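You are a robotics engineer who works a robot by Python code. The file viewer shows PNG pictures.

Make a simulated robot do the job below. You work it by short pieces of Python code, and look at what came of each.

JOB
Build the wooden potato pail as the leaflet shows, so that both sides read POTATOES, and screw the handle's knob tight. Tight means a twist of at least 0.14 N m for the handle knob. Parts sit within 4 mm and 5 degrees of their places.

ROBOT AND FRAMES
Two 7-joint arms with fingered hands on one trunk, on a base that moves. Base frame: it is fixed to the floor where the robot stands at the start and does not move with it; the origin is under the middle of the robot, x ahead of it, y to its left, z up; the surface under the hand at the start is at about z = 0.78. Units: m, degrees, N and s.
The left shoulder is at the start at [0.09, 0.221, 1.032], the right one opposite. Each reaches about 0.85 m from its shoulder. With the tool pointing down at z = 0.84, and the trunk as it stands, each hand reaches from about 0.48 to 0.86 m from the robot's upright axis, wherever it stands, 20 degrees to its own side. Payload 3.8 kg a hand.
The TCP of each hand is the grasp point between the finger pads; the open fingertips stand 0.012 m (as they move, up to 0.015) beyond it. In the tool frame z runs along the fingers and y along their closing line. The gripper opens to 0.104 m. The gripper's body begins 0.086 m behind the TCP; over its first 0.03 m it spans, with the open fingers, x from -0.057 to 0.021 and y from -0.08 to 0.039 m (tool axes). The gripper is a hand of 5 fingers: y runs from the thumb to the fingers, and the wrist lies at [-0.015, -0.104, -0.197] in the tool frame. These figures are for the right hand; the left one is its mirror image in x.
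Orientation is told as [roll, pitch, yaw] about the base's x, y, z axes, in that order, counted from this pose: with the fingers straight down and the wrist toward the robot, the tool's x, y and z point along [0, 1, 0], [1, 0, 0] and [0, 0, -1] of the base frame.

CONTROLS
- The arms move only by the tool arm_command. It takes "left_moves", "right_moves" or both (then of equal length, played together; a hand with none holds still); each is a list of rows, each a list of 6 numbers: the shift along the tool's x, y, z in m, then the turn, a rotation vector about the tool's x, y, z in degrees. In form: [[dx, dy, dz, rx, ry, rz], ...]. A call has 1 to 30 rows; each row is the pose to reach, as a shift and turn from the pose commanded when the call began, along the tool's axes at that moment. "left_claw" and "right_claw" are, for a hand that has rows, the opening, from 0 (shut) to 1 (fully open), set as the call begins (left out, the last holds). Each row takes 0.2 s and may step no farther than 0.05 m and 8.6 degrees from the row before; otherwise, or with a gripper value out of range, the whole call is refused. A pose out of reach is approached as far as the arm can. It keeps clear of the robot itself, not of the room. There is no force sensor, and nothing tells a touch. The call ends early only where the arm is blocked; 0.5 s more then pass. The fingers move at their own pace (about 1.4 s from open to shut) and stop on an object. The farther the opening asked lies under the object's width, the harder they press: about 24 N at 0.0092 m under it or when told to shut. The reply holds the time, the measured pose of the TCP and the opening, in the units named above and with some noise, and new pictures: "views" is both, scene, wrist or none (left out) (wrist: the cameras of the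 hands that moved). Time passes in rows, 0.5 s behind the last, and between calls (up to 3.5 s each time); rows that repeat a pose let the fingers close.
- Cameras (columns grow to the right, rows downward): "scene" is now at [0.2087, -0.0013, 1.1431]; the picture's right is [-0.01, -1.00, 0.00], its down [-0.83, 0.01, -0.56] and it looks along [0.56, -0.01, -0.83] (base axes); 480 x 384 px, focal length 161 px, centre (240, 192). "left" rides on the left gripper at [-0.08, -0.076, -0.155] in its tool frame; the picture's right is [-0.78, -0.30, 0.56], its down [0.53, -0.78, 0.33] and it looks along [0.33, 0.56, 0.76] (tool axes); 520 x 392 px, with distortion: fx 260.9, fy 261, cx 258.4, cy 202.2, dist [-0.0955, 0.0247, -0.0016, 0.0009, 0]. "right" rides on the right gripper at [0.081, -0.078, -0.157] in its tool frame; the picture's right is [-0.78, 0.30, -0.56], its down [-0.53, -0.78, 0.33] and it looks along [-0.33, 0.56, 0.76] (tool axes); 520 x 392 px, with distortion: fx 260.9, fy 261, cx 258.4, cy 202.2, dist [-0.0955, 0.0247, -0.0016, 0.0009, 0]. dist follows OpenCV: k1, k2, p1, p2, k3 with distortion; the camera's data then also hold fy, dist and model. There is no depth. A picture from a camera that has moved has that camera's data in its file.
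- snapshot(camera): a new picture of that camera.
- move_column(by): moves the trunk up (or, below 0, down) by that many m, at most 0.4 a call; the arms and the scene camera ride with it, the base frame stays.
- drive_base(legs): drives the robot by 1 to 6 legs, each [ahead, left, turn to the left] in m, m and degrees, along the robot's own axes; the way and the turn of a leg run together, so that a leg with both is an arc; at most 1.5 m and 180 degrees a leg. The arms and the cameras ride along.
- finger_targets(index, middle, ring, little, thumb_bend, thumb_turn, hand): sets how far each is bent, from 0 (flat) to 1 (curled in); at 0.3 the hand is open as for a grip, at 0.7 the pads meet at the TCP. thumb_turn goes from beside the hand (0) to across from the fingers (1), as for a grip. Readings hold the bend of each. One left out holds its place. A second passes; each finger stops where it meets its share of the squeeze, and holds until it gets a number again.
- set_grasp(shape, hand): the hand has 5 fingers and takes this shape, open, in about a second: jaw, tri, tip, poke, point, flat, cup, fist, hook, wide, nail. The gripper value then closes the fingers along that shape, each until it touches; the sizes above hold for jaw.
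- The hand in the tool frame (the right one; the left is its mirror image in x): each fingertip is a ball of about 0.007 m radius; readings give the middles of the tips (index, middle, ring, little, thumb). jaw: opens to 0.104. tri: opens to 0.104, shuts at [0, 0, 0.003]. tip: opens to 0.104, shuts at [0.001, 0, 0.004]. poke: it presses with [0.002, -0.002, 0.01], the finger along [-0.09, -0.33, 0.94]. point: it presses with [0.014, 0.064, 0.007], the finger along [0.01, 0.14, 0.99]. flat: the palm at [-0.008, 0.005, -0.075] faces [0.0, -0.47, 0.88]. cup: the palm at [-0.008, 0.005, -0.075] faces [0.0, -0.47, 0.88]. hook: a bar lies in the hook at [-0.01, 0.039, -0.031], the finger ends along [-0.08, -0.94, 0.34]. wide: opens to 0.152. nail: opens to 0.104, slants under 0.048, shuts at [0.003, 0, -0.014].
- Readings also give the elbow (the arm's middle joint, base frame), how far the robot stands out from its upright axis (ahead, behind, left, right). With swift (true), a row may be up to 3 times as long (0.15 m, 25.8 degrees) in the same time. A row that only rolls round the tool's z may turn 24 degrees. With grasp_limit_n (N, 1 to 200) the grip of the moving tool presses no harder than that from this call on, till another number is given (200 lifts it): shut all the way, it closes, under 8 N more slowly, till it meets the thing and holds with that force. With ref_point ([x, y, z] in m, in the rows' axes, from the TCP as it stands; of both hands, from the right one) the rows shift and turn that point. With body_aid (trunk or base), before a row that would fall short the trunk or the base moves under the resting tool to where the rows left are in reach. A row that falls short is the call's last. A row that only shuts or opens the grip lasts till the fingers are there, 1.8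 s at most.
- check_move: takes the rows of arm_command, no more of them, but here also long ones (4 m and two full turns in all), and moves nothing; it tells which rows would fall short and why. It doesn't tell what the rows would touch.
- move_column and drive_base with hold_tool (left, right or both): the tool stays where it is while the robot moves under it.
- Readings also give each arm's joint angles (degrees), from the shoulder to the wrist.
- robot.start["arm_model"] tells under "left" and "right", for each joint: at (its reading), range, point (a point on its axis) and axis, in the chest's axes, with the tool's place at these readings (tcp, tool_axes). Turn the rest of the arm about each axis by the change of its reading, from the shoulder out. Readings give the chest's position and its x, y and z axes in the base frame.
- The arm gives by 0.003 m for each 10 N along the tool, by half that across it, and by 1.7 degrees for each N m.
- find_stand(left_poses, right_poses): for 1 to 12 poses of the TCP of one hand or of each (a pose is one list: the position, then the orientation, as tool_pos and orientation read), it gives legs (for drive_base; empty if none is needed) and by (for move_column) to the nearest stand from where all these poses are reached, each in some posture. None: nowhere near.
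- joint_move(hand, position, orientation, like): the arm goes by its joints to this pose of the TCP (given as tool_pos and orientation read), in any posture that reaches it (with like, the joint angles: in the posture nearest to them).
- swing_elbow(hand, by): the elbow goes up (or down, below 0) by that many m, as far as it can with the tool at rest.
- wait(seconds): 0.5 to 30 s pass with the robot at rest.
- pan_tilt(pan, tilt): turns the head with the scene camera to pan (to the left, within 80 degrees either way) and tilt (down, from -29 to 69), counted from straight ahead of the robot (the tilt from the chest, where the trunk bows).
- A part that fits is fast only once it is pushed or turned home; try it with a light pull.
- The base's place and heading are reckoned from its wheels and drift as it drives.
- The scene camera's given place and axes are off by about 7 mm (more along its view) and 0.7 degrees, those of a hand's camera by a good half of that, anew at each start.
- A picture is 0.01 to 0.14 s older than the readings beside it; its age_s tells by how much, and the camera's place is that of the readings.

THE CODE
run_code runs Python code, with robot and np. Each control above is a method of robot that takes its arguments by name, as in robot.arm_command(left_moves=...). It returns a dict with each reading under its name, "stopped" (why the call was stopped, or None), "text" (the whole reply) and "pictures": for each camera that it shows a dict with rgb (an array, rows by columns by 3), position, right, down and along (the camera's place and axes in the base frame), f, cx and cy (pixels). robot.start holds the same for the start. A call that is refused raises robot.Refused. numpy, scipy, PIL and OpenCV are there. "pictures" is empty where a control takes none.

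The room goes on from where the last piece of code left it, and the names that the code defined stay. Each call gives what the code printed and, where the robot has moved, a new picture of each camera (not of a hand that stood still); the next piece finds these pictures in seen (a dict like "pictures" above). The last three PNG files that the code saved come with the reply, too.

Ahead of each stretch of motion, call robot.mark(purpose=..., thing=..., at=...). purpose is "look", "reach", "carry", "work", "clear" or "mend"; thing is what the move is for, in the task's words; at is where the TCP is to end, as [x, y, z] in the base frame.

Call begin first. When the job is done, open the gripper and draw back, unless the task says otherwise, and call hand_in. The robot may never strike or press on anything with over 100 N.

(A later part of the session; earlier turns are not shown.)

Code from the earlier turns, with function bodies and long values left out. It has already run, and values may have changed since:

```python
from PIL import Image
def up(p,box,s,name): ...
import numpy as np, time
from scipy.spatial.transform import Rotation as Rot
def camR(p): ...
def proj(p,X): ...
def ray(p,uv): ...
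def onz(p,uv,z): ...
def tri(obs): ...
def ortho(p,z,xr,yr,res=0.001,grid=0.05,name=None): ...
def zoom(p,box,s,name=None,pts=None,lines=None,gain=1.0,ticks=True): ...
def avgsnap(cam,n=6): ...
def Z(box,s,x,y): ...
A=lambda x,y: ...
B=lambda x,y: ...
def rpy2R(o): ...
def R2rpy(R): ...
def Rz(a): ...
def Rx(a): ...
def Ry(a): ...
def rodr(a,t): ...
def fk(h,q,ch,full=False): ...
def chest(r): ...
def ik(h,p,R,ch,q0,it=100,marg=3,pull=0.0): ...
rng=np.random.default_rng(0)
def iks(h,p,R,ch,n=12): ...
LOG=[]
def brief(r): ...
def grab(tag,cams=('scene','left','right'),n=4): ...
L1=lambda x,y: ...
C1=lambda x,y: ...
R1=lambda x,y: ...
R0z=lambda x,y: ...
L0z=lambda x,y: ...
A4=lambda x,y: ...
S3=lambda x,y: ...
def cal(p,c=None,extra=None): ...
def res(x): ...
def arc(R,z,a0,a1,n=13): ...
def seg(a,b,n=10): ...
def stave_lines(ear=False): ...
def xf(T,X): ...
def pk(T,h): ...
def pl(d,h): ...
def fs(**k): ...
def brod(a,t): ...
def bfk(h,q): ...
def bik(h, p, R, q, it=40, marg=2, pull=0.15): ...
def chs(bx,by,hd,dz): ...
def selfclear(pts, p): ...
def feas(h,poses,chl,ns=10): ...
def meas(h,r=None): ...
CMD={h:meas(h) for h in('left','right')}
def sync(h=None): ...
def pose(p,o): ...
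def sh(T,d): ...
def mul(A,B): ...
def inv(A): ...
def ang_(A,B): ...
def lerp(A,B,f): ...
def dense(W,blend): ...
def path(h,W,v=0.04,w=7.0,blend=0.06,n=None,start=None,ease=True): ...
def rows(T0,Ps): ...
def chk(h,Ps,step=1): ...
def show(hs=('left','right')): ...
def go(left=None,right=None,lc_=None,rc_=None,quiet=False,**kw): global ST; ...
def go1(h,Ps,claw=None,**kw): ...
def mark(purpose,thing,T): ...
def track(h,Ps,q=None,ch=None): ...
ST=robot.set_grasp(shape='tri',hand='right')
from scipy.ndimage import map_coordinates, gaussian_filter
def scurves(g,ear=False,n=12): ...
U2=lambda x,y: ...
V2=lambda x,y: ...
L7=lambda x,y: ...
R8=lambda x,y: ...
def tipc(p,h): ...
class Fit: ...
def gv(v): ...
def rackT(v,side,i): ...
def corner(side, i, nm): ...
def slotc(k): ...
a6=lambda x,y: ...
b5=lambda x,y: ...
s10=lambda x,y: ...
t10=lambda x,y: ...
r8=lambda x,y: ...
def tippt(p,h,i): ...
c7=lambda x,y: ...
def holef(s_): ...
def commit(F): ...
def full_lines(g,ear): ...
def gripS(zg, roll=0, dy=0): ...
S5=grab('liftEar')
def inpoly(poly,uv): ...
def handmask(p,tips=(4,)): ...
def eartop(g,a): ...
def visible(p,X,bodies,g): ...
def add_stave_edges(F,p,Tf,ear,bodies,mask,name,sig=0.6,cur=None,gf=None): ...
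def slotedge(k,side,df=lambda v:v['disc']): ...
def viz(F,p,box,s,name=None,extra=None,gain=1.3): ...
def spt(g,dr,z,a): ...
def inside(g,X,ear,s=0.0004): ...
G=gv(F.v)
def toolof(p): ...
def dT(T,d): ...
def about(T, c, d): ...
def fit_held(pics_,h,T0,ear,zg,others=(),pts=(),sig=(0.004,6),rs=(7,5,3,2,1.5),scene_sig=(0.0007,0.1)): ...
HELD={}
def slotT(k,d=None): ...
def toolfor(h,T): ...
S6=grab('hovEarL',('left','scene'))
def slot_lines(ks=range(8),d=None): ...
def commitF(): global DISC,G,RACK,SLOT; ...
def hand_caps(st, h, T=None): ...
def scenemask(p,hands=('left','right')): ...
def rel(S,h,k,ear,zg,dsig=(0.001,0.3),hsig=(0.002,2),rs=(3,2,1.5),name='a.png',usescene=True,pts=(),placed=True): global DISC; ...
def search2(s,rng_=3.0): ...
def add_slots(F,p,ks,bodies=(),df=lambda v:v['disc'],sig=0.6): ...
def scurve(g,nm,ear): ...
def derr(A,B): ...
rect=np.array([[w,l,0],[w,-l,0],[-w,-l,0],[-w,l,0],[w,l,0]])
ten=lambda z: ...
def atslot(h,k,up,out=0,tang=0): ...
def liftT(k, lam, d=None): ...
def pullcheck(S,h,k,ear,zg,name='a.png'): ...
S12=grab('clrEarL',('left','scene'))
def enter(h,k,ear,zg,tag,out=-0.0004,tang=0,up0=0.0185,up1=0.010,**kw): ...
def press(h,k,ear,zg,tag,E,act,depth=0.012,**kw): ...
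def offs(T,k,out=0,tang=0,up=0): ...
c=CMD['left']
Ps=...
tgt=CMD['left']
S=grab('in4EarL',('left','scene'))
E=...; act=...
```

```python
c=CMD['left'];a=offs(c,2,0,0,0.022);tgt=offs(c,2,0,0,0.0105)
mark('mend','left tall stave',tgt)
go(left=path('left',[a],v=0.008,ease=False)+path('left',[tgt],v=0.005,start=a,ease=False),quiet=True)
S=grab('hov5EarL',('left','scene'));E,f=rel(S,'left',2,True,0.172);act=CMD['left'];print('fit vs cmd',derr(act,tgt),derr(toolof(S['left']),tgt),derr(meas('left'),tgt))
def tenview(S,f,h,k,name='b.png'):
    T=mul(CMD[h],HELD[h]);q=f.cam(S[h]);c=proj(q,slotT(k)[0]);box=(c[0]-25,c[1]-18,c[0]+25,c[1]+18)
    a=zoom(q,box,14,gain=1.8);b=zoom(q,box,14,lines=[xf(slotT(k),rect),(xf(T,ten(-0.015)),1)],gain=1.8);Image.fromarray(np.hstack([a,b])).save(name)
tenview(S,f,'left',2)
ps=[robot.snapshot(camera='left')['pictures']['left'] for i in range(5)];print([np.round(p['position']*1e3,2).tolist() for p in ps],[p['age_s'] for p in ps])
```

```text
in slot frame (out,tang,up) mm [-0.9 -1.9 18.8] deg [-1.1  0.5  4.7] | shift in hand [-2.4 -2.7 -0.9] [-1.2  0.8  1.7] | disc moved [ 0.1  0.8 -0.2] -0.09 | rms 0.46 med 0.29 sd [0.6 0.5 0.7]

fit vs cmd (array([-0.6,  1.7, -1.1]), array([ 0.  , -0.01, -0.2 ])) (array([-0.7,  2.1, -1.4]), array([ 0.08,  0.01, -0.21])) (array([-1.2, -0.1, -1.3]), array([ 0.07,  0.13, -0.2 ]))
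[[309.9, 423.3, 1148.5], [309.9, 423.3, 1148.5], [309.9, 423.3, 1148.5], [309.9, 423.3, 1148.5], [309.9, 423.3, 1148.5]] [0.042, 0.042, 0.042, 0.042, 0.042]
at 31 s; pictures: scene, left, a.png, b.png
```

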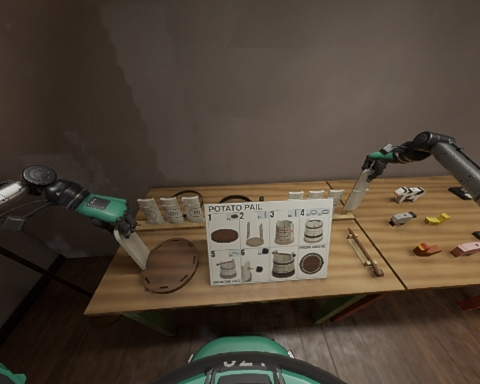

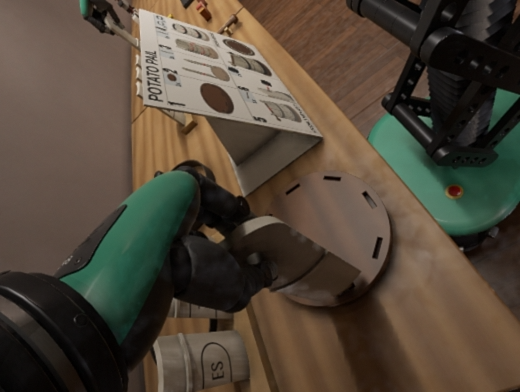

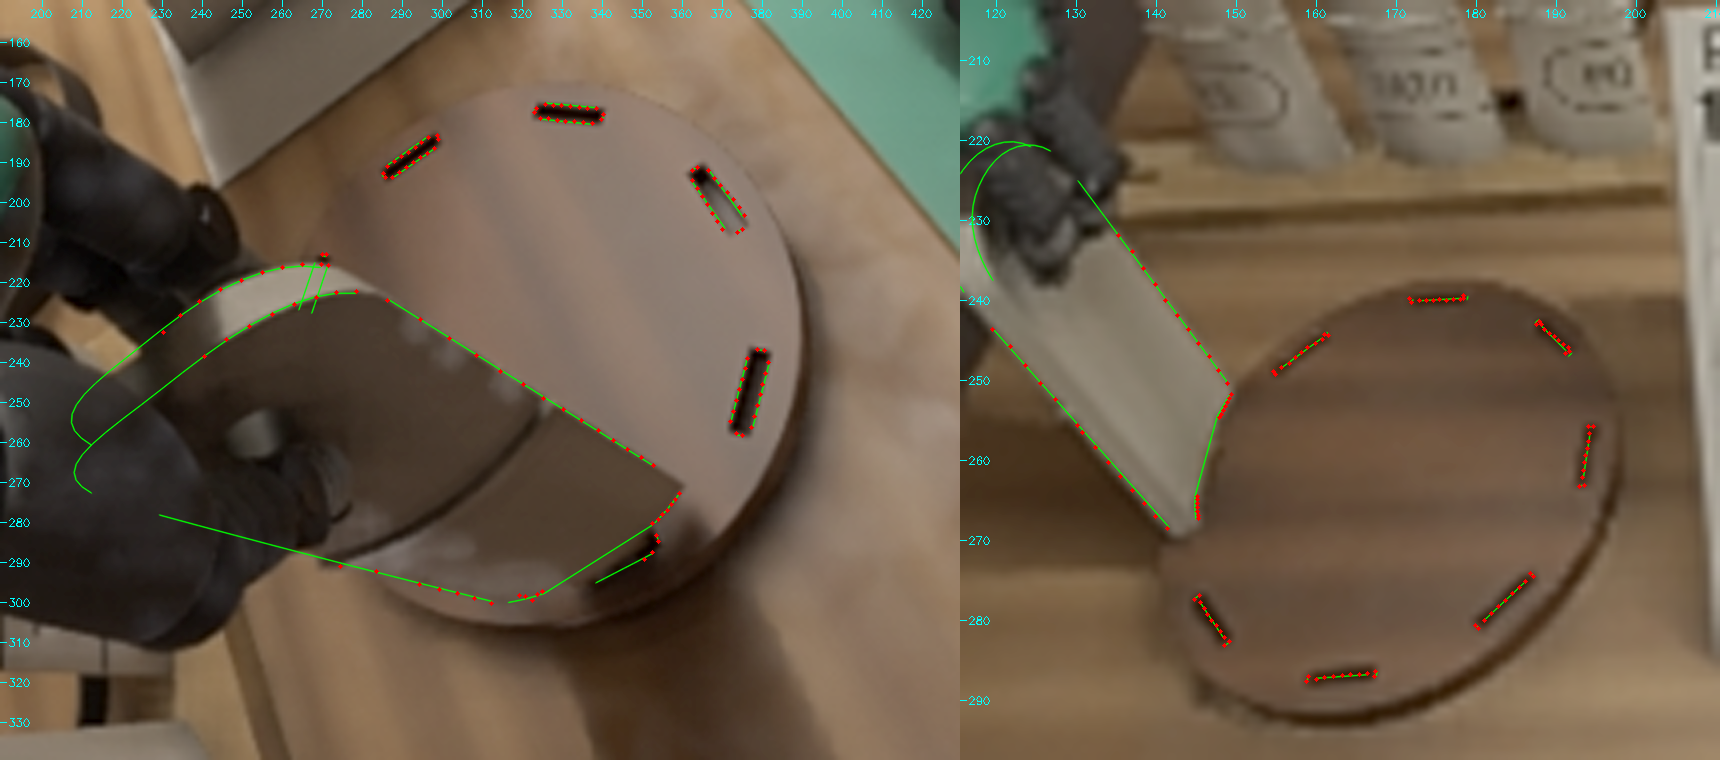

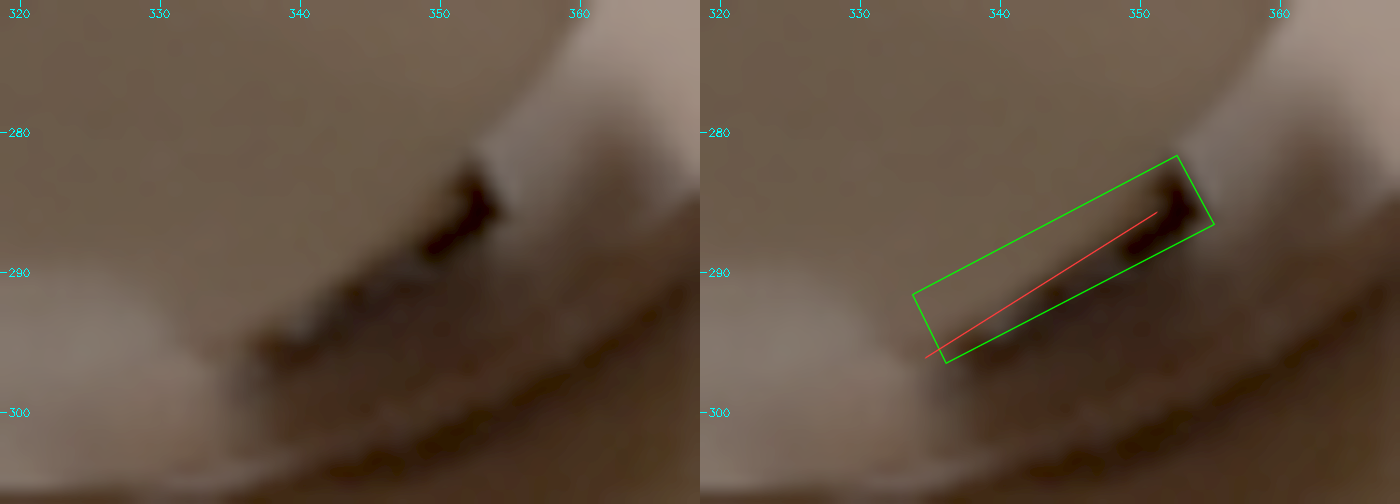

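```python
_pic=Fit.pic
def pic2(s,p,sig=None):
    if sig is None or sig[0]>=0.0004: sig=(0.0009,0.1)
    return _pic(s,p,sig)
Fit.pic=pic2
E,f=rel(S,'left',2,True,0.172,dsig=(0.0005,0.15),name=None)
def align(h,k,ear,zg,tag,up=0.0185,out=0,tang=0,**kw):
    a=atslot(h,k,up,out,tang);n=max(2,int(np.ceil(np.linalg.norm(a[0]-CMD[h][0])/0.005)),int(np.ceil(ang_(a[1],CMD[h][1])/2.5)))
    go1(h,[lerp(CMD[h],a,(i+1)/n) for i in range(n)],quiet=True)
    S=grab(tag,(h,'scene'));E,f=rel(S,h,k,ear,zg,dsig=(0.0005,0.15),**kw);print('fit vs cmd',derr(CMD[h],a));tenview(S,f,h,k);return E,S
mark('carry','left tall stave',atslot('left',2,0.0185))
E,S=align('left',2,True,0.172,'hov6EarL')
```

```text
in slot frame (out,tang,up) mm [-0.9 -1.9 18.7] deg [-1.1  0.5  4.8] | shift in hand [-0.  -0.  -0.1] [-0.  -0.   0.1] | disc moved [ 0.   0.1 -0.1] -0.01 | rms 0.45 med 0.30 sd [0.6 0.5 0.8]

in slot frame (out,tang,up) mm [ 1.5 -2.  19.1] deg [-0.8 -0.9  1.4] | shift in hand [ 1.8 -2.3 -0.3] [-0.9 -0.5  1.3] | disc moved [-0.1 -0.   0. ] -0.00 | rms 0.46 med 0.30 sd [0.6 0.5 0.8]

fit vs cmd (array([-0. , -1.4,  0.8]), array([0.34, 0.1 , 0.08]))
at 32 s; pictures: scene, left, a.png, b.png
```

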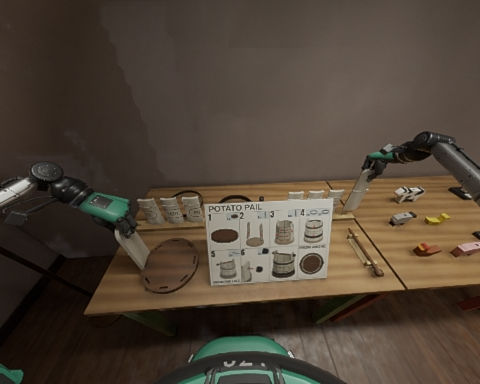

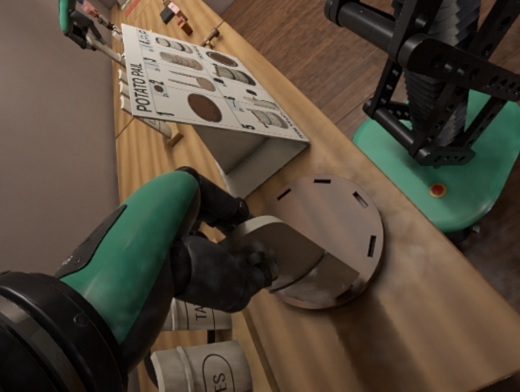

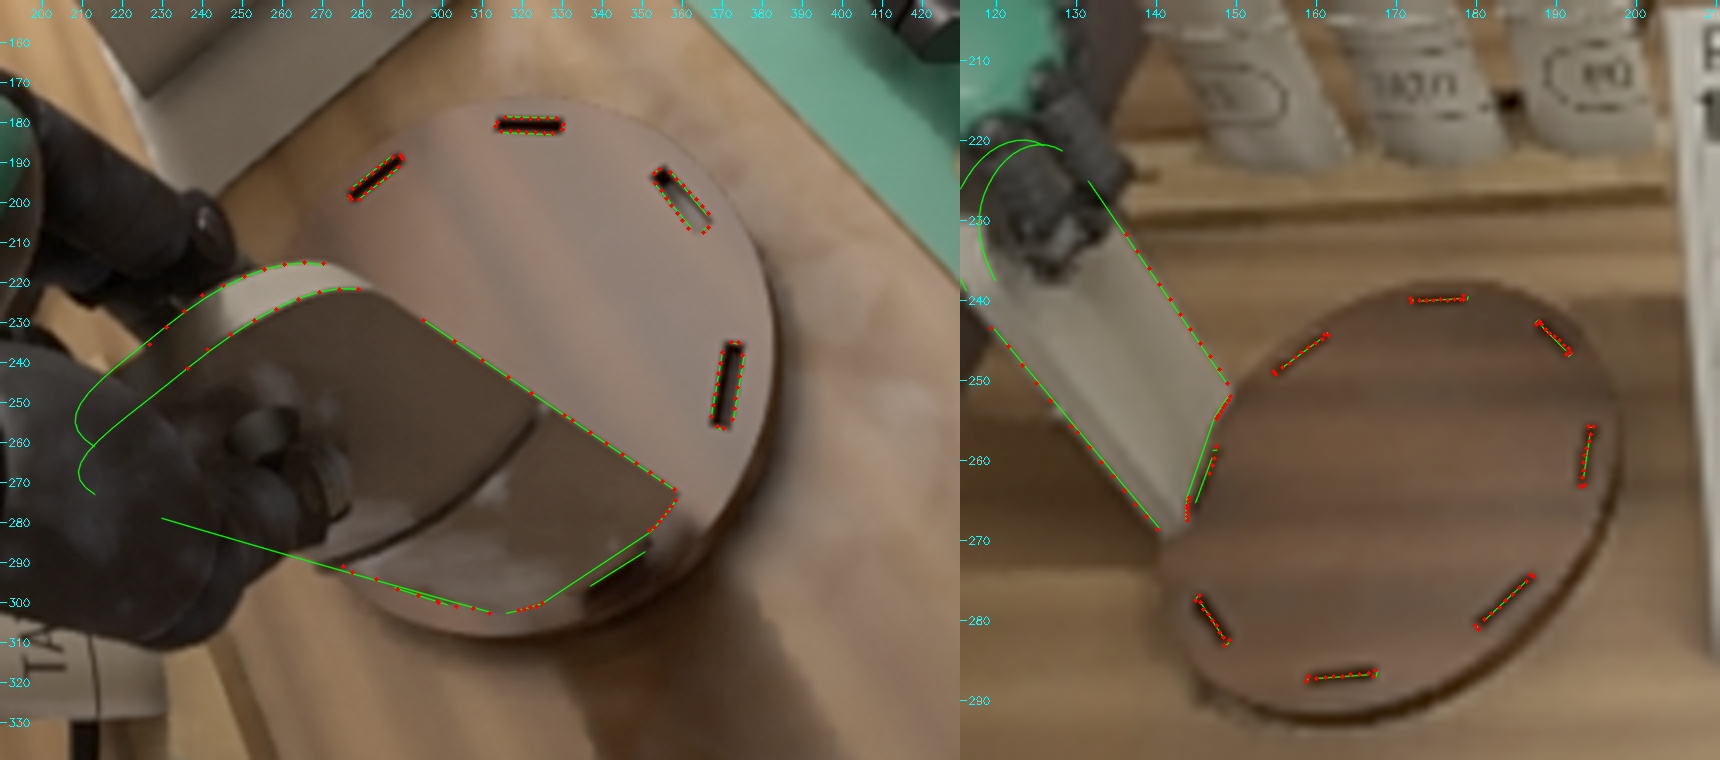

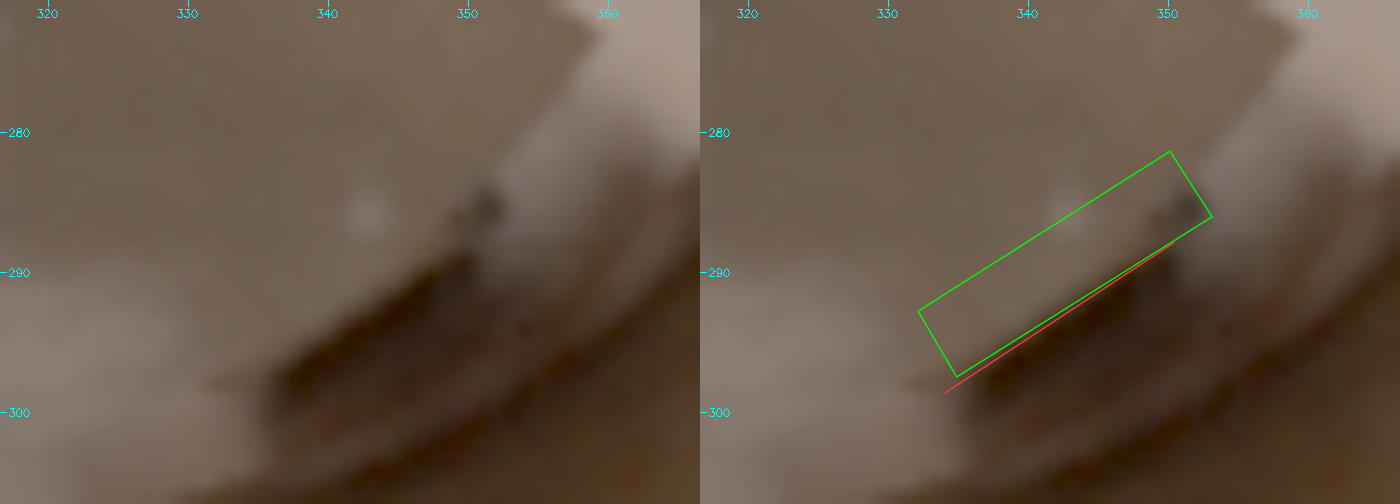

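```python
for p in LOG:
    if p['cam']=='left' and p['st']['t']>12:print(p['st']['t'],p['tag'],p['st']['left_bend'],p['st']['left_opening'],(np.array(p['st']['left_fingertips'])[[0,1,4,2]]*1e3).round(1).tolist())
print(ST['right_fingertips'],ST['right_bend'])
SR=grab('rwait',('right','scene'));Tt=toolof(SR['right']);T0=mul(Tt,HELD['right'])
T,f=fit_held([SR['right']],'right',T0,True,0.172,rs=(6,4,3,2,1.5));print(f.v['d'][:3]*1e3,np.degrees(f.v['d'][3:]))
Image.fromarray(np.hstack([viz(f,SR['right'],(130,170,330,330),4.5),zoom(S5['right'],(130,170,330,330),4.5,gain=1.3)])).save('a.png')
Image.fromarray(np.hstack([zoom(S['left'],(170,170,330,330),5.5,gain=1.9),zoom(S6['left'],(170,170,330,330),5.5,gain=1.9)])).save('b.png')
```

```text
12.4 closedEar [0.7, 0.7, 0.99, 1.0, 0.65, 1.0] 0.0013 [[-12.0, 4.0, 2.8], [9.3, 4.9, 4.5], [0.1, -14.2, 2.9], [25.7, -6.8, -61.5]]
14.3 liftEar [0.7, 0.7, 1.0, 1.0, 0.65, 1.0] 0.0012 [[-8.3, 5.9, 3.6], [8.7, 5.1, 5.4], [0.8, -13.1, 2.8], [25.3, -3.6, -66.3]]
18.1 hovEarL [0.7, 0.7, 1.0, 1.0, 0.65, 1.0] 0.0013 [[-8.3, 5.9, 3.6], [8.7, 5.1, 5.4], [1.0, -13.8, 2.7], [25.3, -3.6, -66.3]]
19.8 inEarL [0.7, 0.7, 1.0, 1.0, 0.65, 1.0] 0.0016 [[-8.3, 5.9, 3.6], [9.3, 4.7, 5.1], [0.8, -13.2, 1.2], [25.3, -3.6, -66.3]]
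21.4 hov2EarL [0.7, 0.7, 1.0, 1.0, 0.65, 1.0] 0.0015 [[-8.3, 5.9, 3.6], [9.3, 4.7, 5.1], [0.8, -13.2, 1.2], [25.3, -3.6, -66.3]]
23.0 in2EarL [0.7, 0.7, 1.0, 1.0, 0.65, 1.0] 0.0015 [[-8.3, 5.9, 3.6], [9.3, 4.7, 5.1], [0.8, -13.2, 1.2], [25.3, -3.6, -66.3]]
24.5 pressEarL [0.7, 0.7, 1.0, 1.0, 0.65, 1.0] 0.0016 [[-8.3, 5.9, 3.6], [10.1, 5.5, 4.5], [0.8, -13.2, 1.2], [25.3, -3.6, -66.3]]
25.6 pullEarL [0.7, 0.7, 1.0, 1.0, 0.65, 1.0] 0.0015 [[-8.9, 6.0, 3.7], [7.9, 5.2, 4.7], [0.8, -13.2, 1.2], [25.3, -3.6, -66.3]]
26.5 clrEarL [0.7, 0.7, 1.0, 1.0, 0.65, 1.0] 0.0014 [[-8.9, 6.0, 3.7], [7.9, 5.2, 4.7], [0.8, -13.2, 1.2], [25.3, -3.6, -66.3]]
27.9 in3EarL [0.7, 0.7, 1.0, 1.0, 0.65, 1.0] 0.0014 [[-8.9, 6.0, 3.7], [10.1, 5.1, 4.1], [-0.6, -12.9, 2.2], [25.3, -3.6, -66.3]]
29.6 in4EarL [0.7, 0.7, 1.0, 1.0, 0.65, 1.0] 0.002 [[-8.2, 7.3, 3.3], [10.3, 4.6, 4.1], [-0.6, -12.9, 2.2], [25.3, -3.6, -66.3]]
31.3 hov5EarL [0.7, 0.71, 1.0, 1.0, 0.65, 1.0] 0.002 [[-8.2, 7.3, 3.3], [10.3, 4.6, 4.1], [-0.6, -13.0, 2.2], [25.3, -3.6, -66.3]]
32.2 hov6EarL [0.69, 0.7, 1.0, 1.0, 0.65, 1.0] 0.0013 [[-6.5, 6.5, 4.2], [9.3, 4.9, 4.0], [-0.3, -13.2, 2.5], [25.3, -3.6, -66.3]]
[[0.0061, 0.0043, 0.0041], [-0.0118, 0.0041, 0.0028], [-0.0244, -0.0049, -0.065], [-0.0364, -0.0062, -0.0693], [-0.0036, -0.0142, 0.0018]] [0.7, 0.71, 1.0, 1.0, 0.64, 1.0]
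[-4.4676  3.742  -4.9431] [ 2.2164 -3.3814  1.7561]
at 32 s; pictures: a.png, b.png
```

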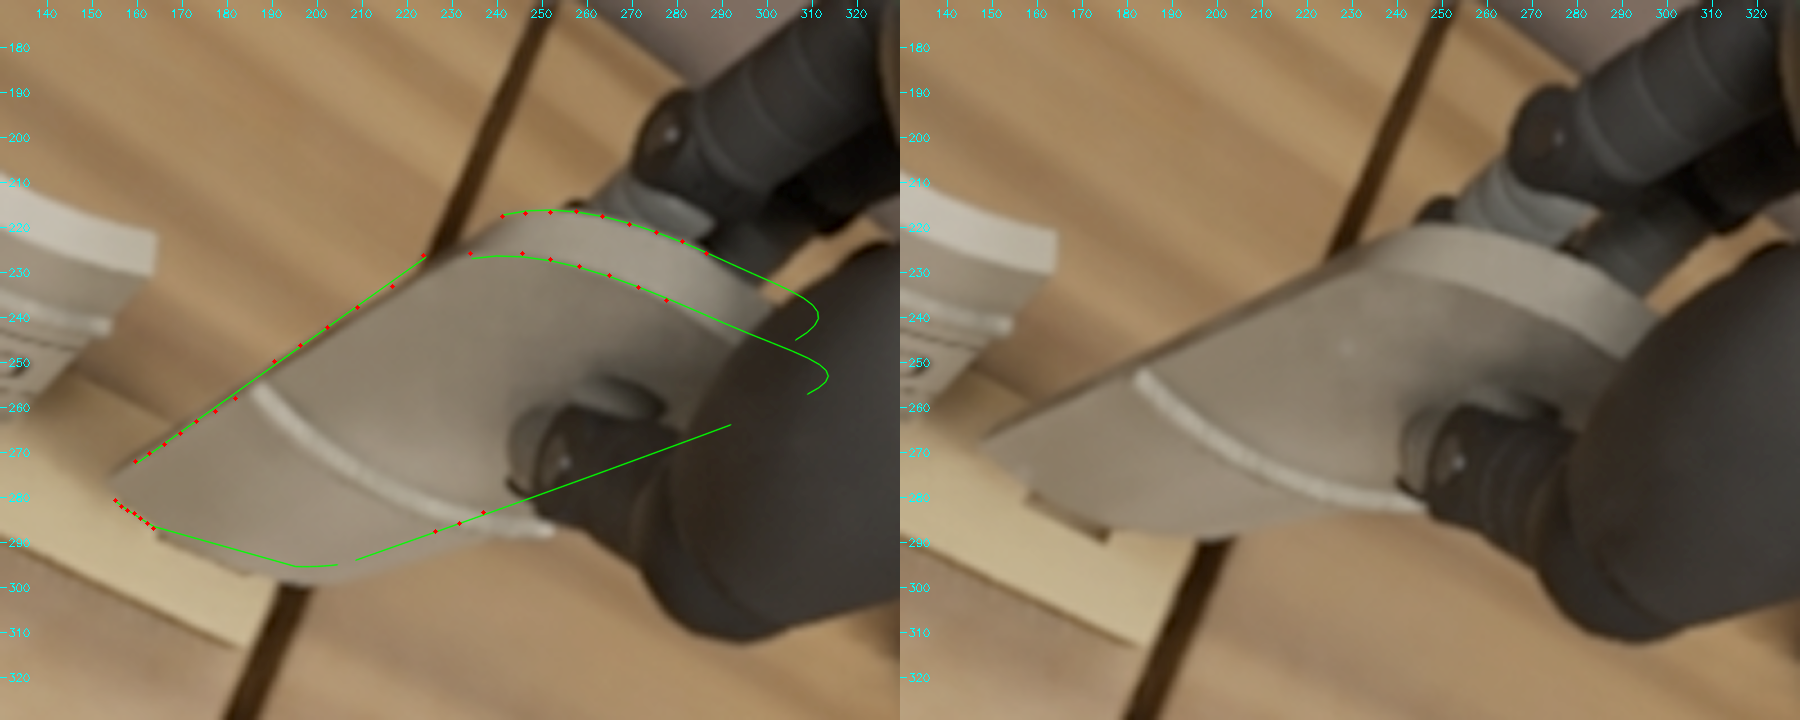

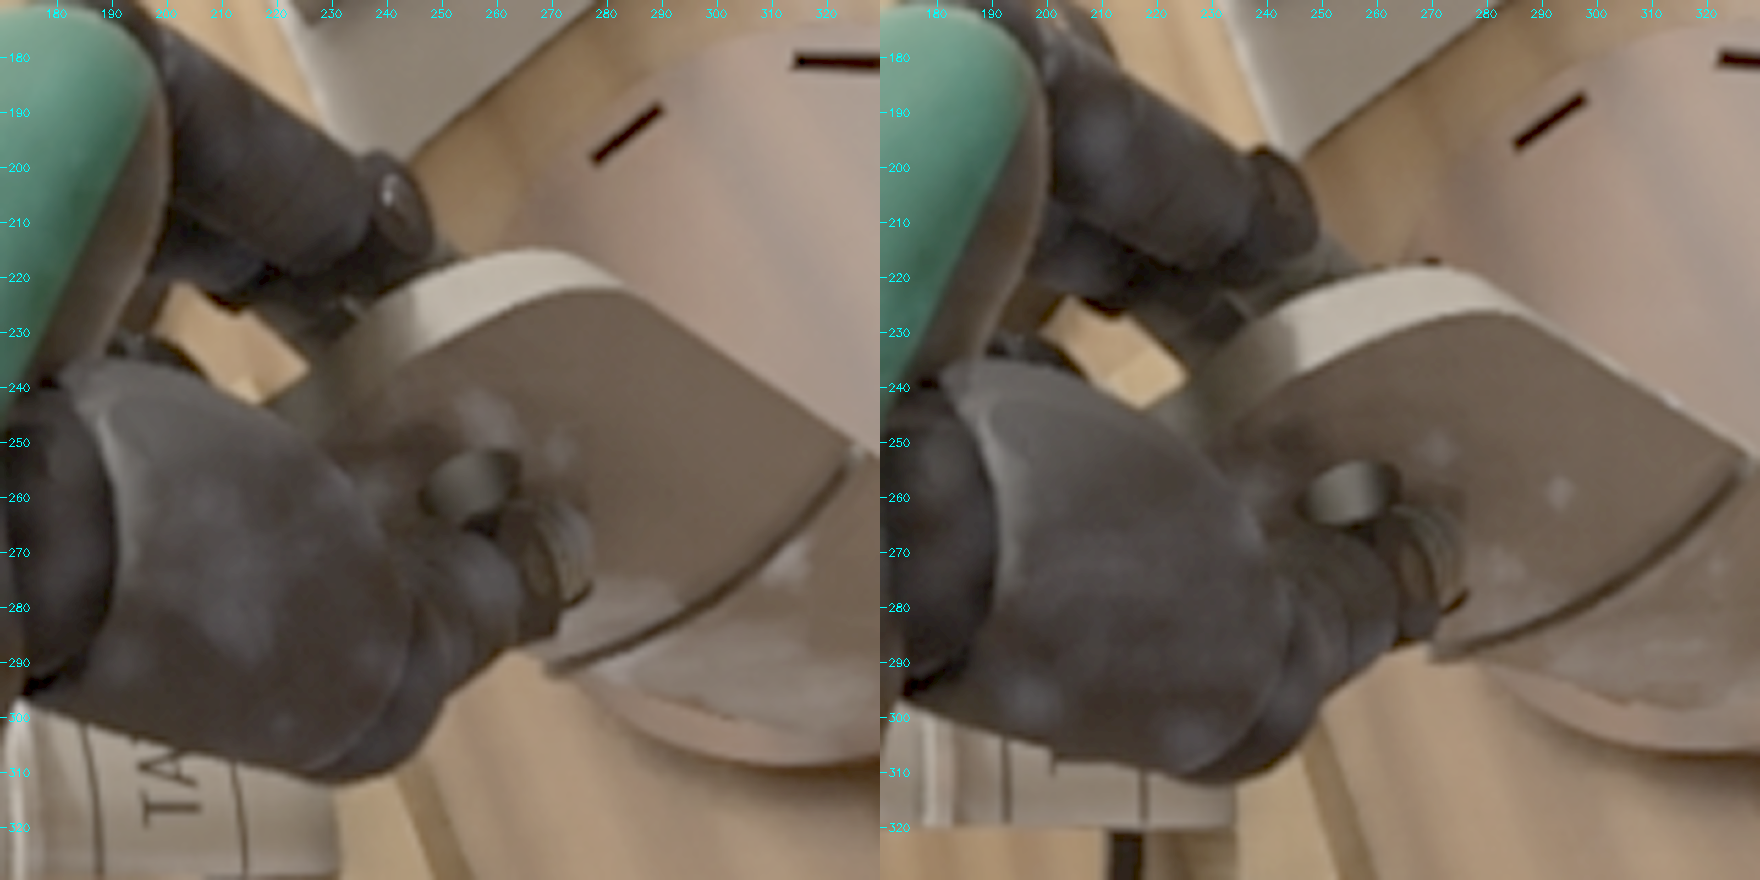

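```python
a=atslot('left',2,0.0185);mark('carry','left tall stave',a)
go(left=[lerp(CMD['left'],a,.5),a],lc_=0,grasp_limit_n=12,quiet=True)
S=grab('hov7EarL',('left','scene'));E,f=rel(S,'left',2,True,0.172,dsig=(0.0005,0.15),rs=(5,3,2,1.5));print('fit vs cmd',derr(CMD['left'],a));tenview(S,f,'left',2)
print(ST['t'],ST['left_opening'],ST['left_fingertips'])
```

```text
in slot frame (out,tang,up) mm [-1.5  4.8 17.6] deg [ 2.2  0.9 -6.7] | shift in hand [-1.7  5.3 -0.7] [ 2.2  0.8 -6.8] | disc moved [-0.  -0.2 -0.1] 0.03 | rms 0.54 med 0.31 sd [0.5 0.5 0.8]

fit vs cmd (array([ 0.3,  0.4, -0.2]), array([-0.12, -0.06,  0.16]))
33.0 0.0007 [[-0.0094, 0.0061, 0.0046], [0.0063, 0.0055, 0.0038], [0.0253, -0.0036, -0.0663], [0.0374, -0.0058, -0.071], [0.0002, -0.0131, 0.0027]]
at 33 s; pictures: scene, a.png, b.png
```

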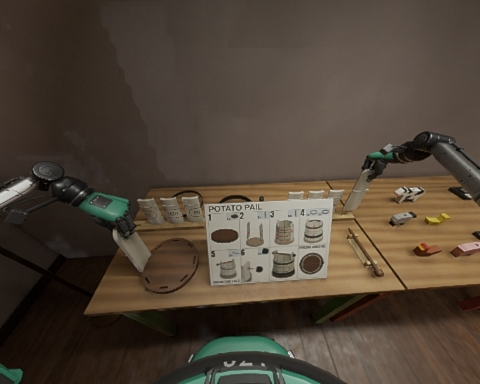

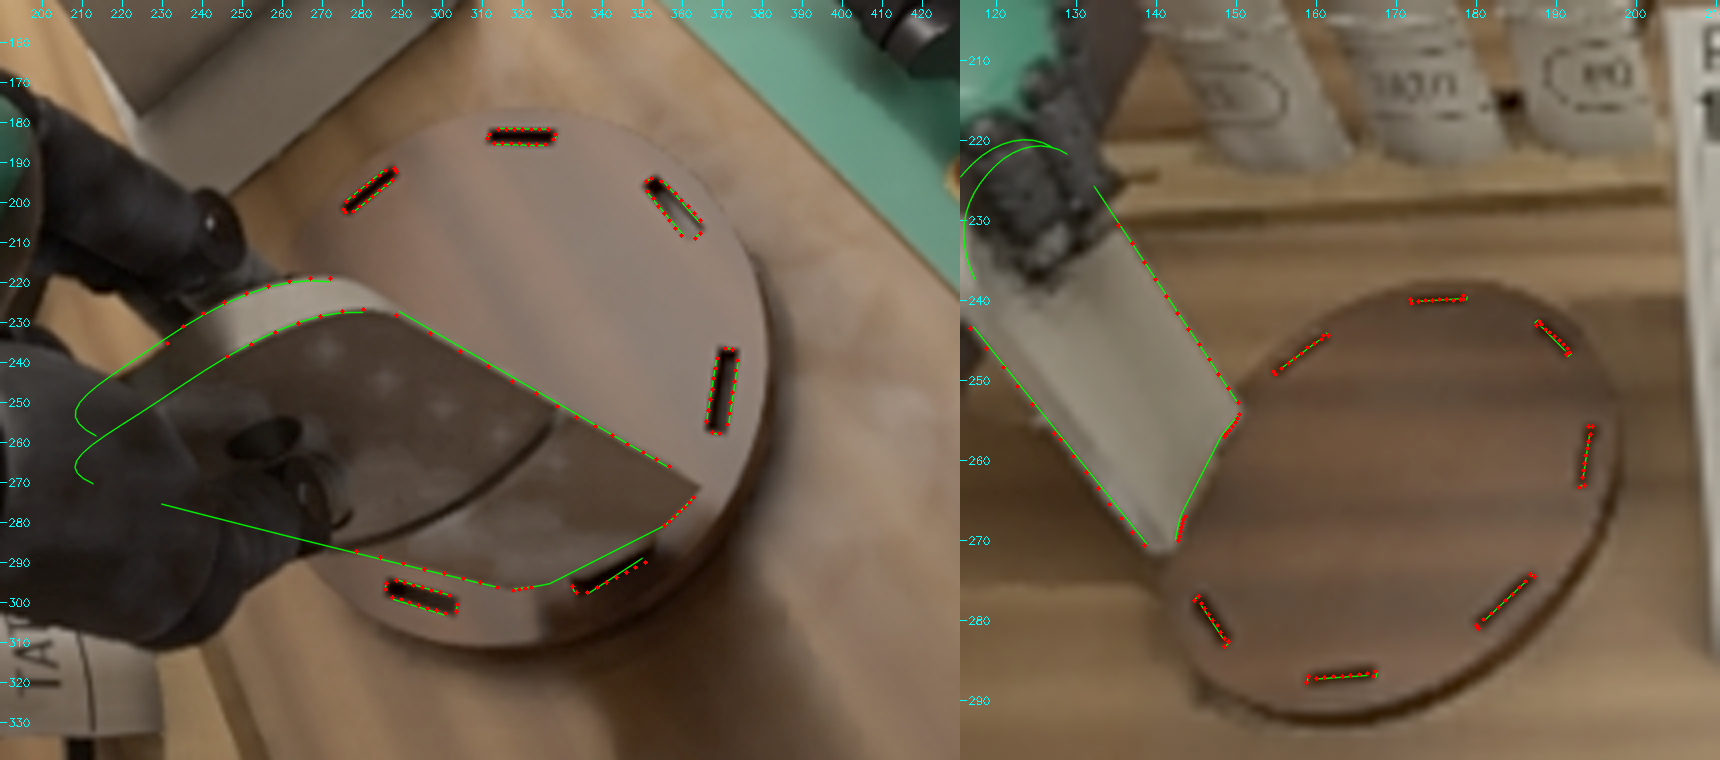

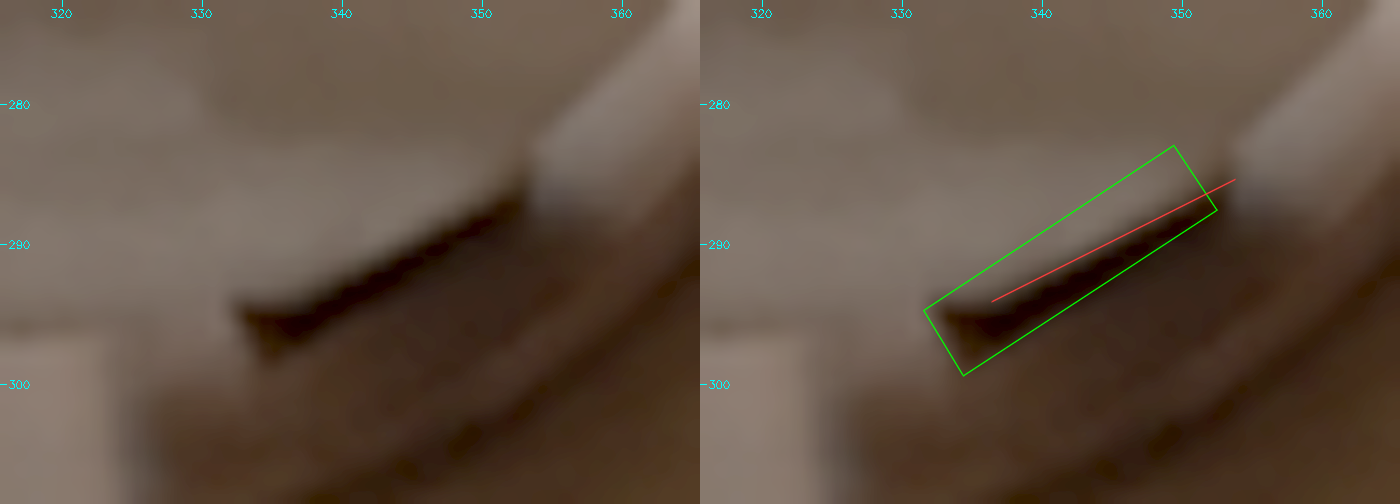

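```python
def track_held(h,ear,zg,p,rs=(6,4,3,2,1.5),hs=(0.003,5)):
    Tt=toolof(p);T,f=fit_held([p],h,mul(Tt,HELD[h]),ear,zg,rs=rs,sig=hs);HELD[h]=mul(inv(Tt),T)
    D=mul(gripS(zg),HELD[h]);return f'{h} tenon {np.round(HELD[h][0]*1e3,1)} rot {np.round(np.degrees(Rot.from_matrix(D[1]).as_rotvec()),1)} rms {f.rms:.2f}',f
p=SR['right'];T,f=fit_held([p],'right',mul(toolof(p),HELD['right']),True,0.172,rs=(4,3,2,1.5),pts=[(p,spt(G,0,0,-G['al']),Z((130,170),4.5,108,484)),(p,spt(G,.003,G['hb'],-G['al']),Z((130,170),4.5,253,388)),(p,spt(G,.003,G['hb'],G['al']),Z((130,170),4.5,553,531)),(p,spt(G,0,0,G['al']),Z((130,170),4.5,315,587))]);HELD['right']=mul(inv(toolof(p)),T)
keep=HELD['left']
for i in range(6):
    if i:ST=robot.wait(seconds=0.5)
    S=grab('w%d'%i,('left','right'),2)
    a,fa=track_held('left',True,0.172,S['left']);b,fb=track_held('right',True,0.172,S['right']);print(ST['t'],a,'|',b)
Image.fromarray(np.hstack([viz(fa,S['left'],(190,170,390,330),4.5),viz(fb,S['right'],(130,170,330,330),4.5)])).save('a.png')
```

```text
33.0 left tenon [ -1.6 -14.9 178.2] rot [ 0.5 -0.9  0.8] rms 0.67 | right tenon [ -9.7 -15.  178.8] rot [ 2.1 -1.   4.1] rms 0.70
33.5 left tenon [ -3.4 -13.5 178.8] rot [ 1.2 -0.5  1.6] rms 0.74 | right tenon [ -6.5 -13.5 179. ] rot [ 1.  -0.6 10.9] rms 0.75
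34.0 left tenon [ -3.  -12.6 179.5] rot [ 1.  -0.3  1.7] rms 0.60 | right tenon [ -7.9 -10.5 178.1] rot [ 1.5 -0.2 12.5] rms 1.07
34.5 left tenon [ -3.2 -11.6 179.4] rot [0.8 0.1 3.6] rms 0.61 | right tenon [ -4.2 -11.1 175.7] rot [ 0.6  0.1 10.6] rms 1.05
35.0 left tenon [ -3.3 -11.6 179. ] rot [0.8 0.2 3.8] rms 0.66 | right tenon [-11.8 -14.6 176.6] rot [ 2.8 -0.9 12.9] rms 0.66
35.5 left tenon [ -4.  -13.3 178. ] rot [ 0.5 -0.4  5.8] rms 0.51 | right tenon [-10.7 -16.8 176.9] rot [ 2.5 -1.5 10. ] rms 0.62
at 36 s; pictures: scene, a.png
```

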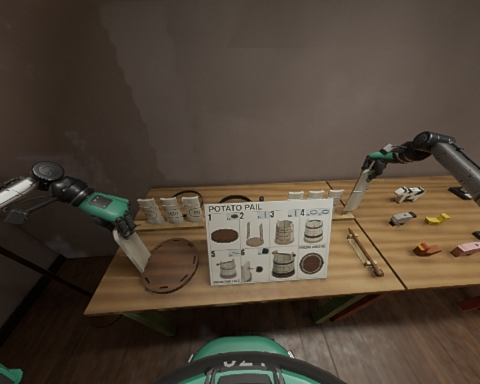

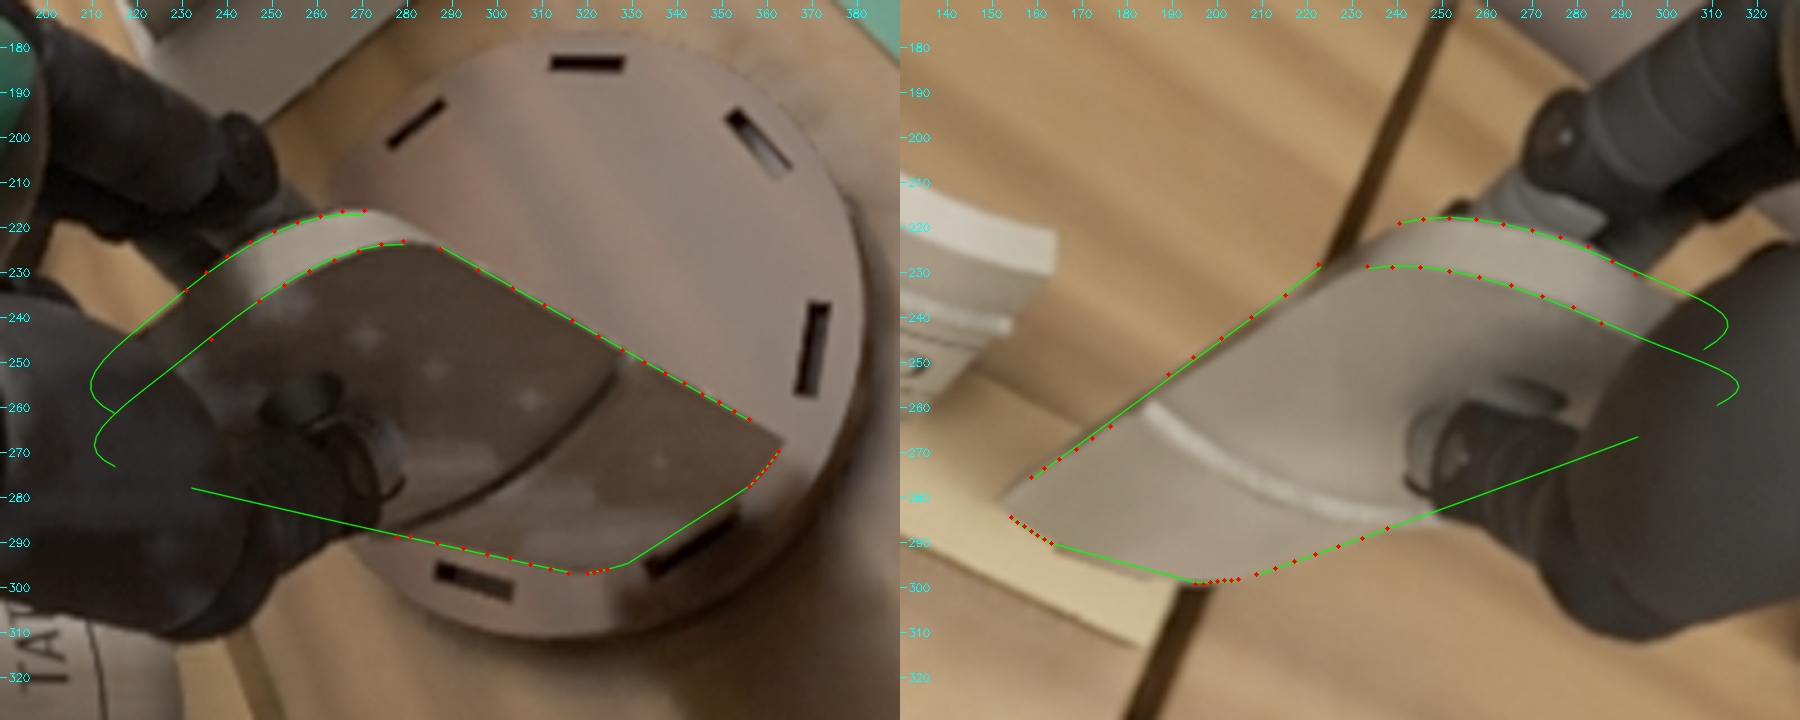

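```python
mark('mend','tall staves',CMD['left'])
ST=robot.finger_targets(index=0.69,middle=0.69,thumb_bend=0.75,hand='left');print(ST['left_bend'],ST['left_fingertips'],ST['left_opening'])
S=grab('f0',('left',),2);print(ST['t'],track_held('left',True,0.172,S['left'])[0])
ST=robot.finger_targets(index=0.69,middle=0.69,thumb_bend=0.75,hand='right');print(ST['right_bend'],ST['right_fingertips'],ST['right_opening'])
for i in range(3):
    if i:ST=robot.wait(seconds=0.5)
    S=grab('f%d'%(i+1),('left','right'),2)
    a,fa=track_held('left',True,0.172,S['left']);b,fb=track_held('right',True,0.172,S['right'],rs=(8,6,4,3,2,1.5));print(ST['t'],a,'|',b)
print(ST['left_bend'],ST['right_bend'])
Image.fromarray(np.hstack([viz(fa,S['left'],(190,170,390,330),4.5),viz(fb,S['right'],(130,170,330,330),4.5)])).save('a.png')
```

```text
[0.7, 0.68, 1.0, 1.0, 0.66, 1.0] [[-0.0074, 0.007, 0.0044], [0.0071, 0.0084, 0.0055], [0.0253, -0.0036, -0.0663], [0.0364, -0.0049, -0.0702], [-0.0003, -0.0146, 0.0038]] 0.009
36.5 left tenon [  4.7 -18.1 175.6] rot [-2.6 -0.8  1. ] rms 0.55
[0.66, 0.66, 1.0, 1.0, 0.7, 1.0] [[0.0106, 0.009, 0.0049], [-0.008, 0.0109, 0.0039], [-0.0244, -0.0049, -0.065], [-0.0363, -0.0059, -0.0705], [-0.0012, -0.0104, 0.003]] 0.0066
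37.4 left tenon [  4.6 -18.2 174.5] rot [-2.7 -0.6  0.8] rms 0.54 | right tenon [-13.  -12.8 176.3] rot [ 4.1 -1.5  8. ] rms 0.80
37.9 left tenon [  4.5 -18.2 174.2] rot [-2.7 -0.6  0.9] rms 0.55 | right tenon [-10.  -13.1 176.9] rot [ 3.2 -1.6  6.7] rms 0.77
38.4 left tenon [  4.5 -18.2 174. ] rot [-2.7 -0.5  0.9] rms 0.52 | right tenon [ -9.9 -12.9 176.6] rot [ 3.2 -1.5  6.9] rms 0.82
[0.7, 0.68, 1.0, 1.0, 0.66, 1.0] [0.66, 0.66, 1.0, 1.0, 0.7, 1.0]
at 38 s; pictures: scene, right, left, a.png
```

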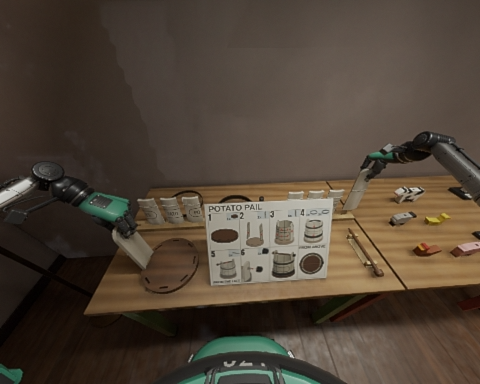

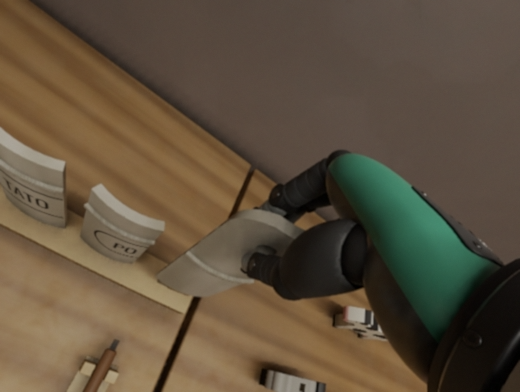

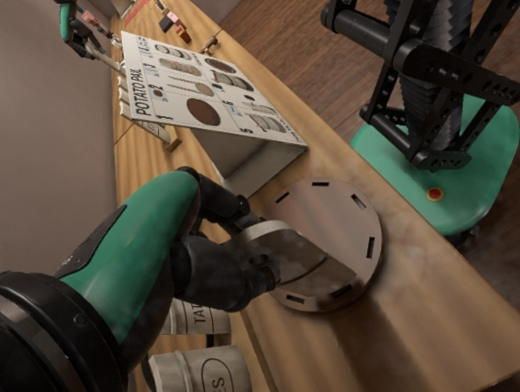

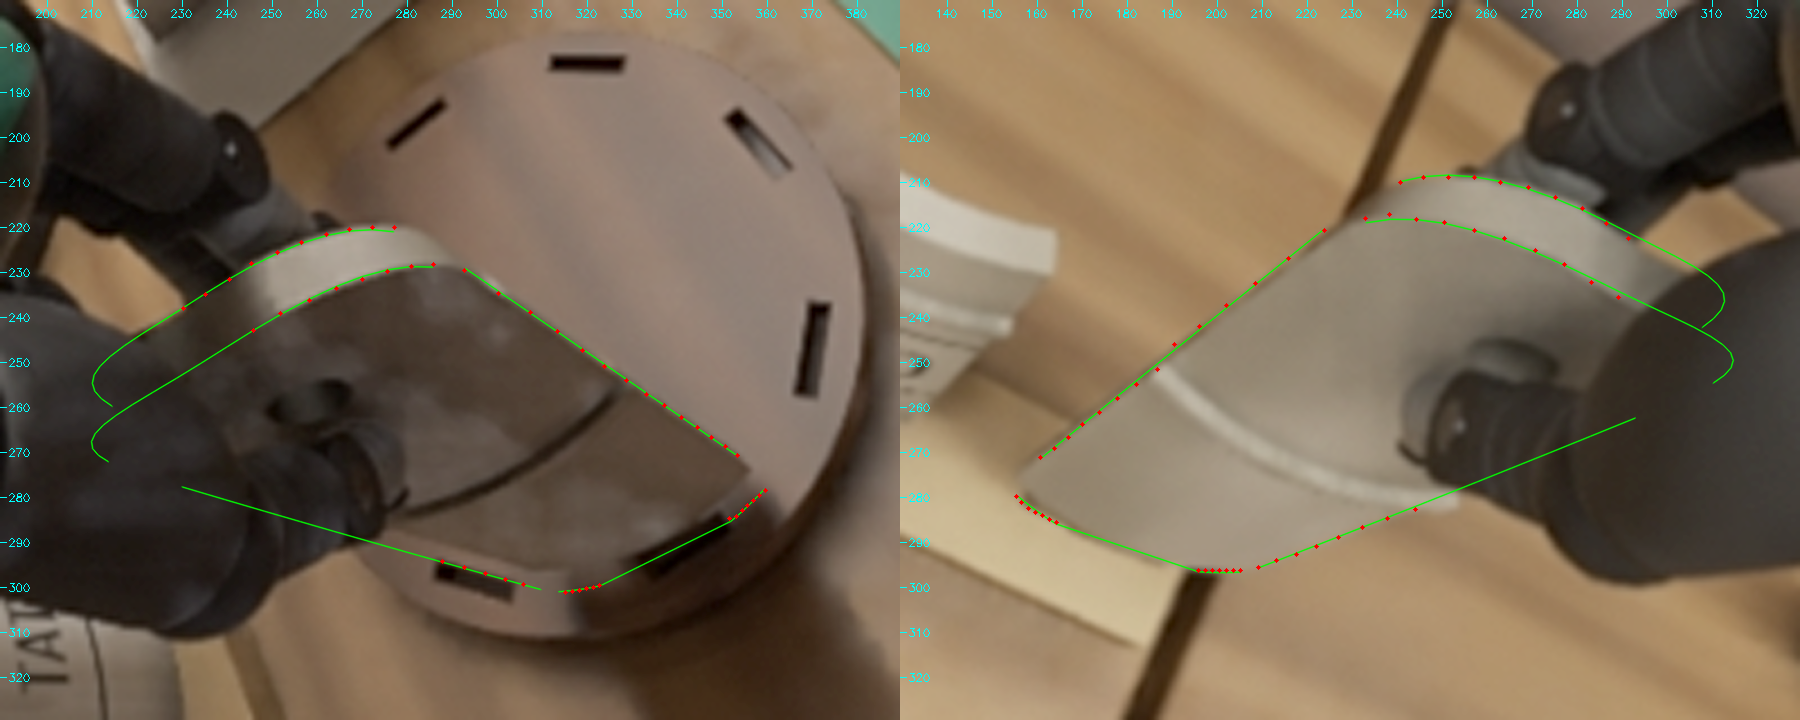

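```python
def coarse(p,T0,ear,zg,sig=(0.002,0.002,0.001,2.5,2,5),others=(),it=7,N=500):
    q=cal(p);g=G;m=handmask(p);Xs=[];Ds=[];inn=[]
    c0=proj(q,xf(T0,spt(g,0,0.07,0)))
    for nm in['bot','oA','oB','to','ti']+([] if ear else['tA','tB']):
        X=scurve(g,nm,ear);D=np.gradient(X,axis=0);W=xf(T0,X);uv=proj(q,W);ok=m(uv)&visible(q,W,[(T0,ear)]+list(others),g)
        if nm in('oA','oB'):ok=m(uv)&visible(q,W,list(others),g)
        Xs.append(X[ok]);Ds.append(D[ok]/np.linalg.norm(D[ok],axis=1)[:,None]);inn.append(np.full(ok.sum(),nm in('bot','oA','oB')))
    X=np.vstack(Xs);D=np.vstack(Ds);inn=np.concatenate(inn)
    im=gaussian_filter(np.sqrt(p['rgb'].astype(float))*16,(0.6,0.6,0))
    def smp(u):return np.stack([map_coordinates(im[...,c],[u[...,1],u[...,0]],order=1,mode='nearest') for c in range(3)],-1)
    s0=np.r_[sig[:3],np.radians(sig[3:])];mu=np.zeros(6);Cv=np.diag(s0**2);c=np.array([0,0,zg])
    for k in range(it):
        d=rng.multivariate_normal(mu,Cv,N*(3 if k==0 else 1));R=Rot.from_rotvec(d[:,3:]).as_matrix()
        Y=np.einsum('nij,mj->nmi',R,X-c)+c+d[:,None,:3];Y2=Y+0.001*np.einsum('nij,mj->nmi',R,D)
        u=proj(q,xf(T0,Y));t=proj(q,xf(T0,Y2))-u;t/=np.linalg.norm(t,axis=2)[...,None];n=np.stack([-t[...,1],t[...,0]],-1);n*=np.sign(((u-c0)*n).sum(2))[...,None]
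        w=2.0 if k<3 else 1.2;a=smp(u+w*n);b=smp(u-w*n);e=smp(u-(w+4)*n)
        s=np.minimum(np.linalg.norm(a-b,axis=2),30).mean(1)-0.7*(np.minimum(np.linalg.norm(b-e,axis=2),30)*inn).mean(1)-0.25*((d/s0)**2).sum(1)
        i=np.argsort(-s)[:40];mu=d[i].mean(0);Cv=np.cov(d[i].T)*1.3+np.diag((s0*0.05)**2)
    return about(T0,c,mu)
def rehold(h,p,ear,zg,**kw):
    Tt=toolof(p);HELD[h]=mul(inv(Tt),coarse(p,mul(Tt,HELD[h]),ear,zg,**kw))
a=sh(CMD['left'],[0,0,0.002]);CMD['left']=toolof(S['left']);a=sh(CMD['left'],[0,0,0.002])
go(left=[a],grasp_limit_n=200,quiet=True)
ST=robot.finger_targets(thumb_bend=0.75,hand='left');print(ST['left_bend'],ST['left_fingertips'],ST['left_opening'])
S=grab('hov8EarL',('left','scene'));HELD['left']=mul((np.array([0,-0.003,0]),np.eye(3)),inv(gripS(0.176)));rehold('left',S['left'],True,0.172)
E,f=rel(S,'left',2,True,0.172,dsig=(0.0005,0.15));print(HELD['left'][0])
```

```text
[0.64, 0.65, 1.0, 1.0, 0.69, 1.0] [[-0.0098, 0.0123, 0.0046], [0.0048, 0.0116, 0.0046], [0.0253, -0.0036, -0.0663], [0.0364, -0.0049, -0.0702], [-0.0021, -0.0088, 0.0036]] 0.0067
in slot frame (out,tang,up) mm [ 3.1 -2.  18.1] deg [-1.2 -2.6 -5.2] | shift in hand [-0.3 -0.2 -2.6] [-0.2 -0.4  0.3] | disc moved [-0.1 -0.2  0.2] -0.05 | rms 0.45 med 0.29 sd [0.6 0.5 0.7]

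[ 0.004  -0.0205  0.1779]
at 40 s; pictures: scene, a.png
```

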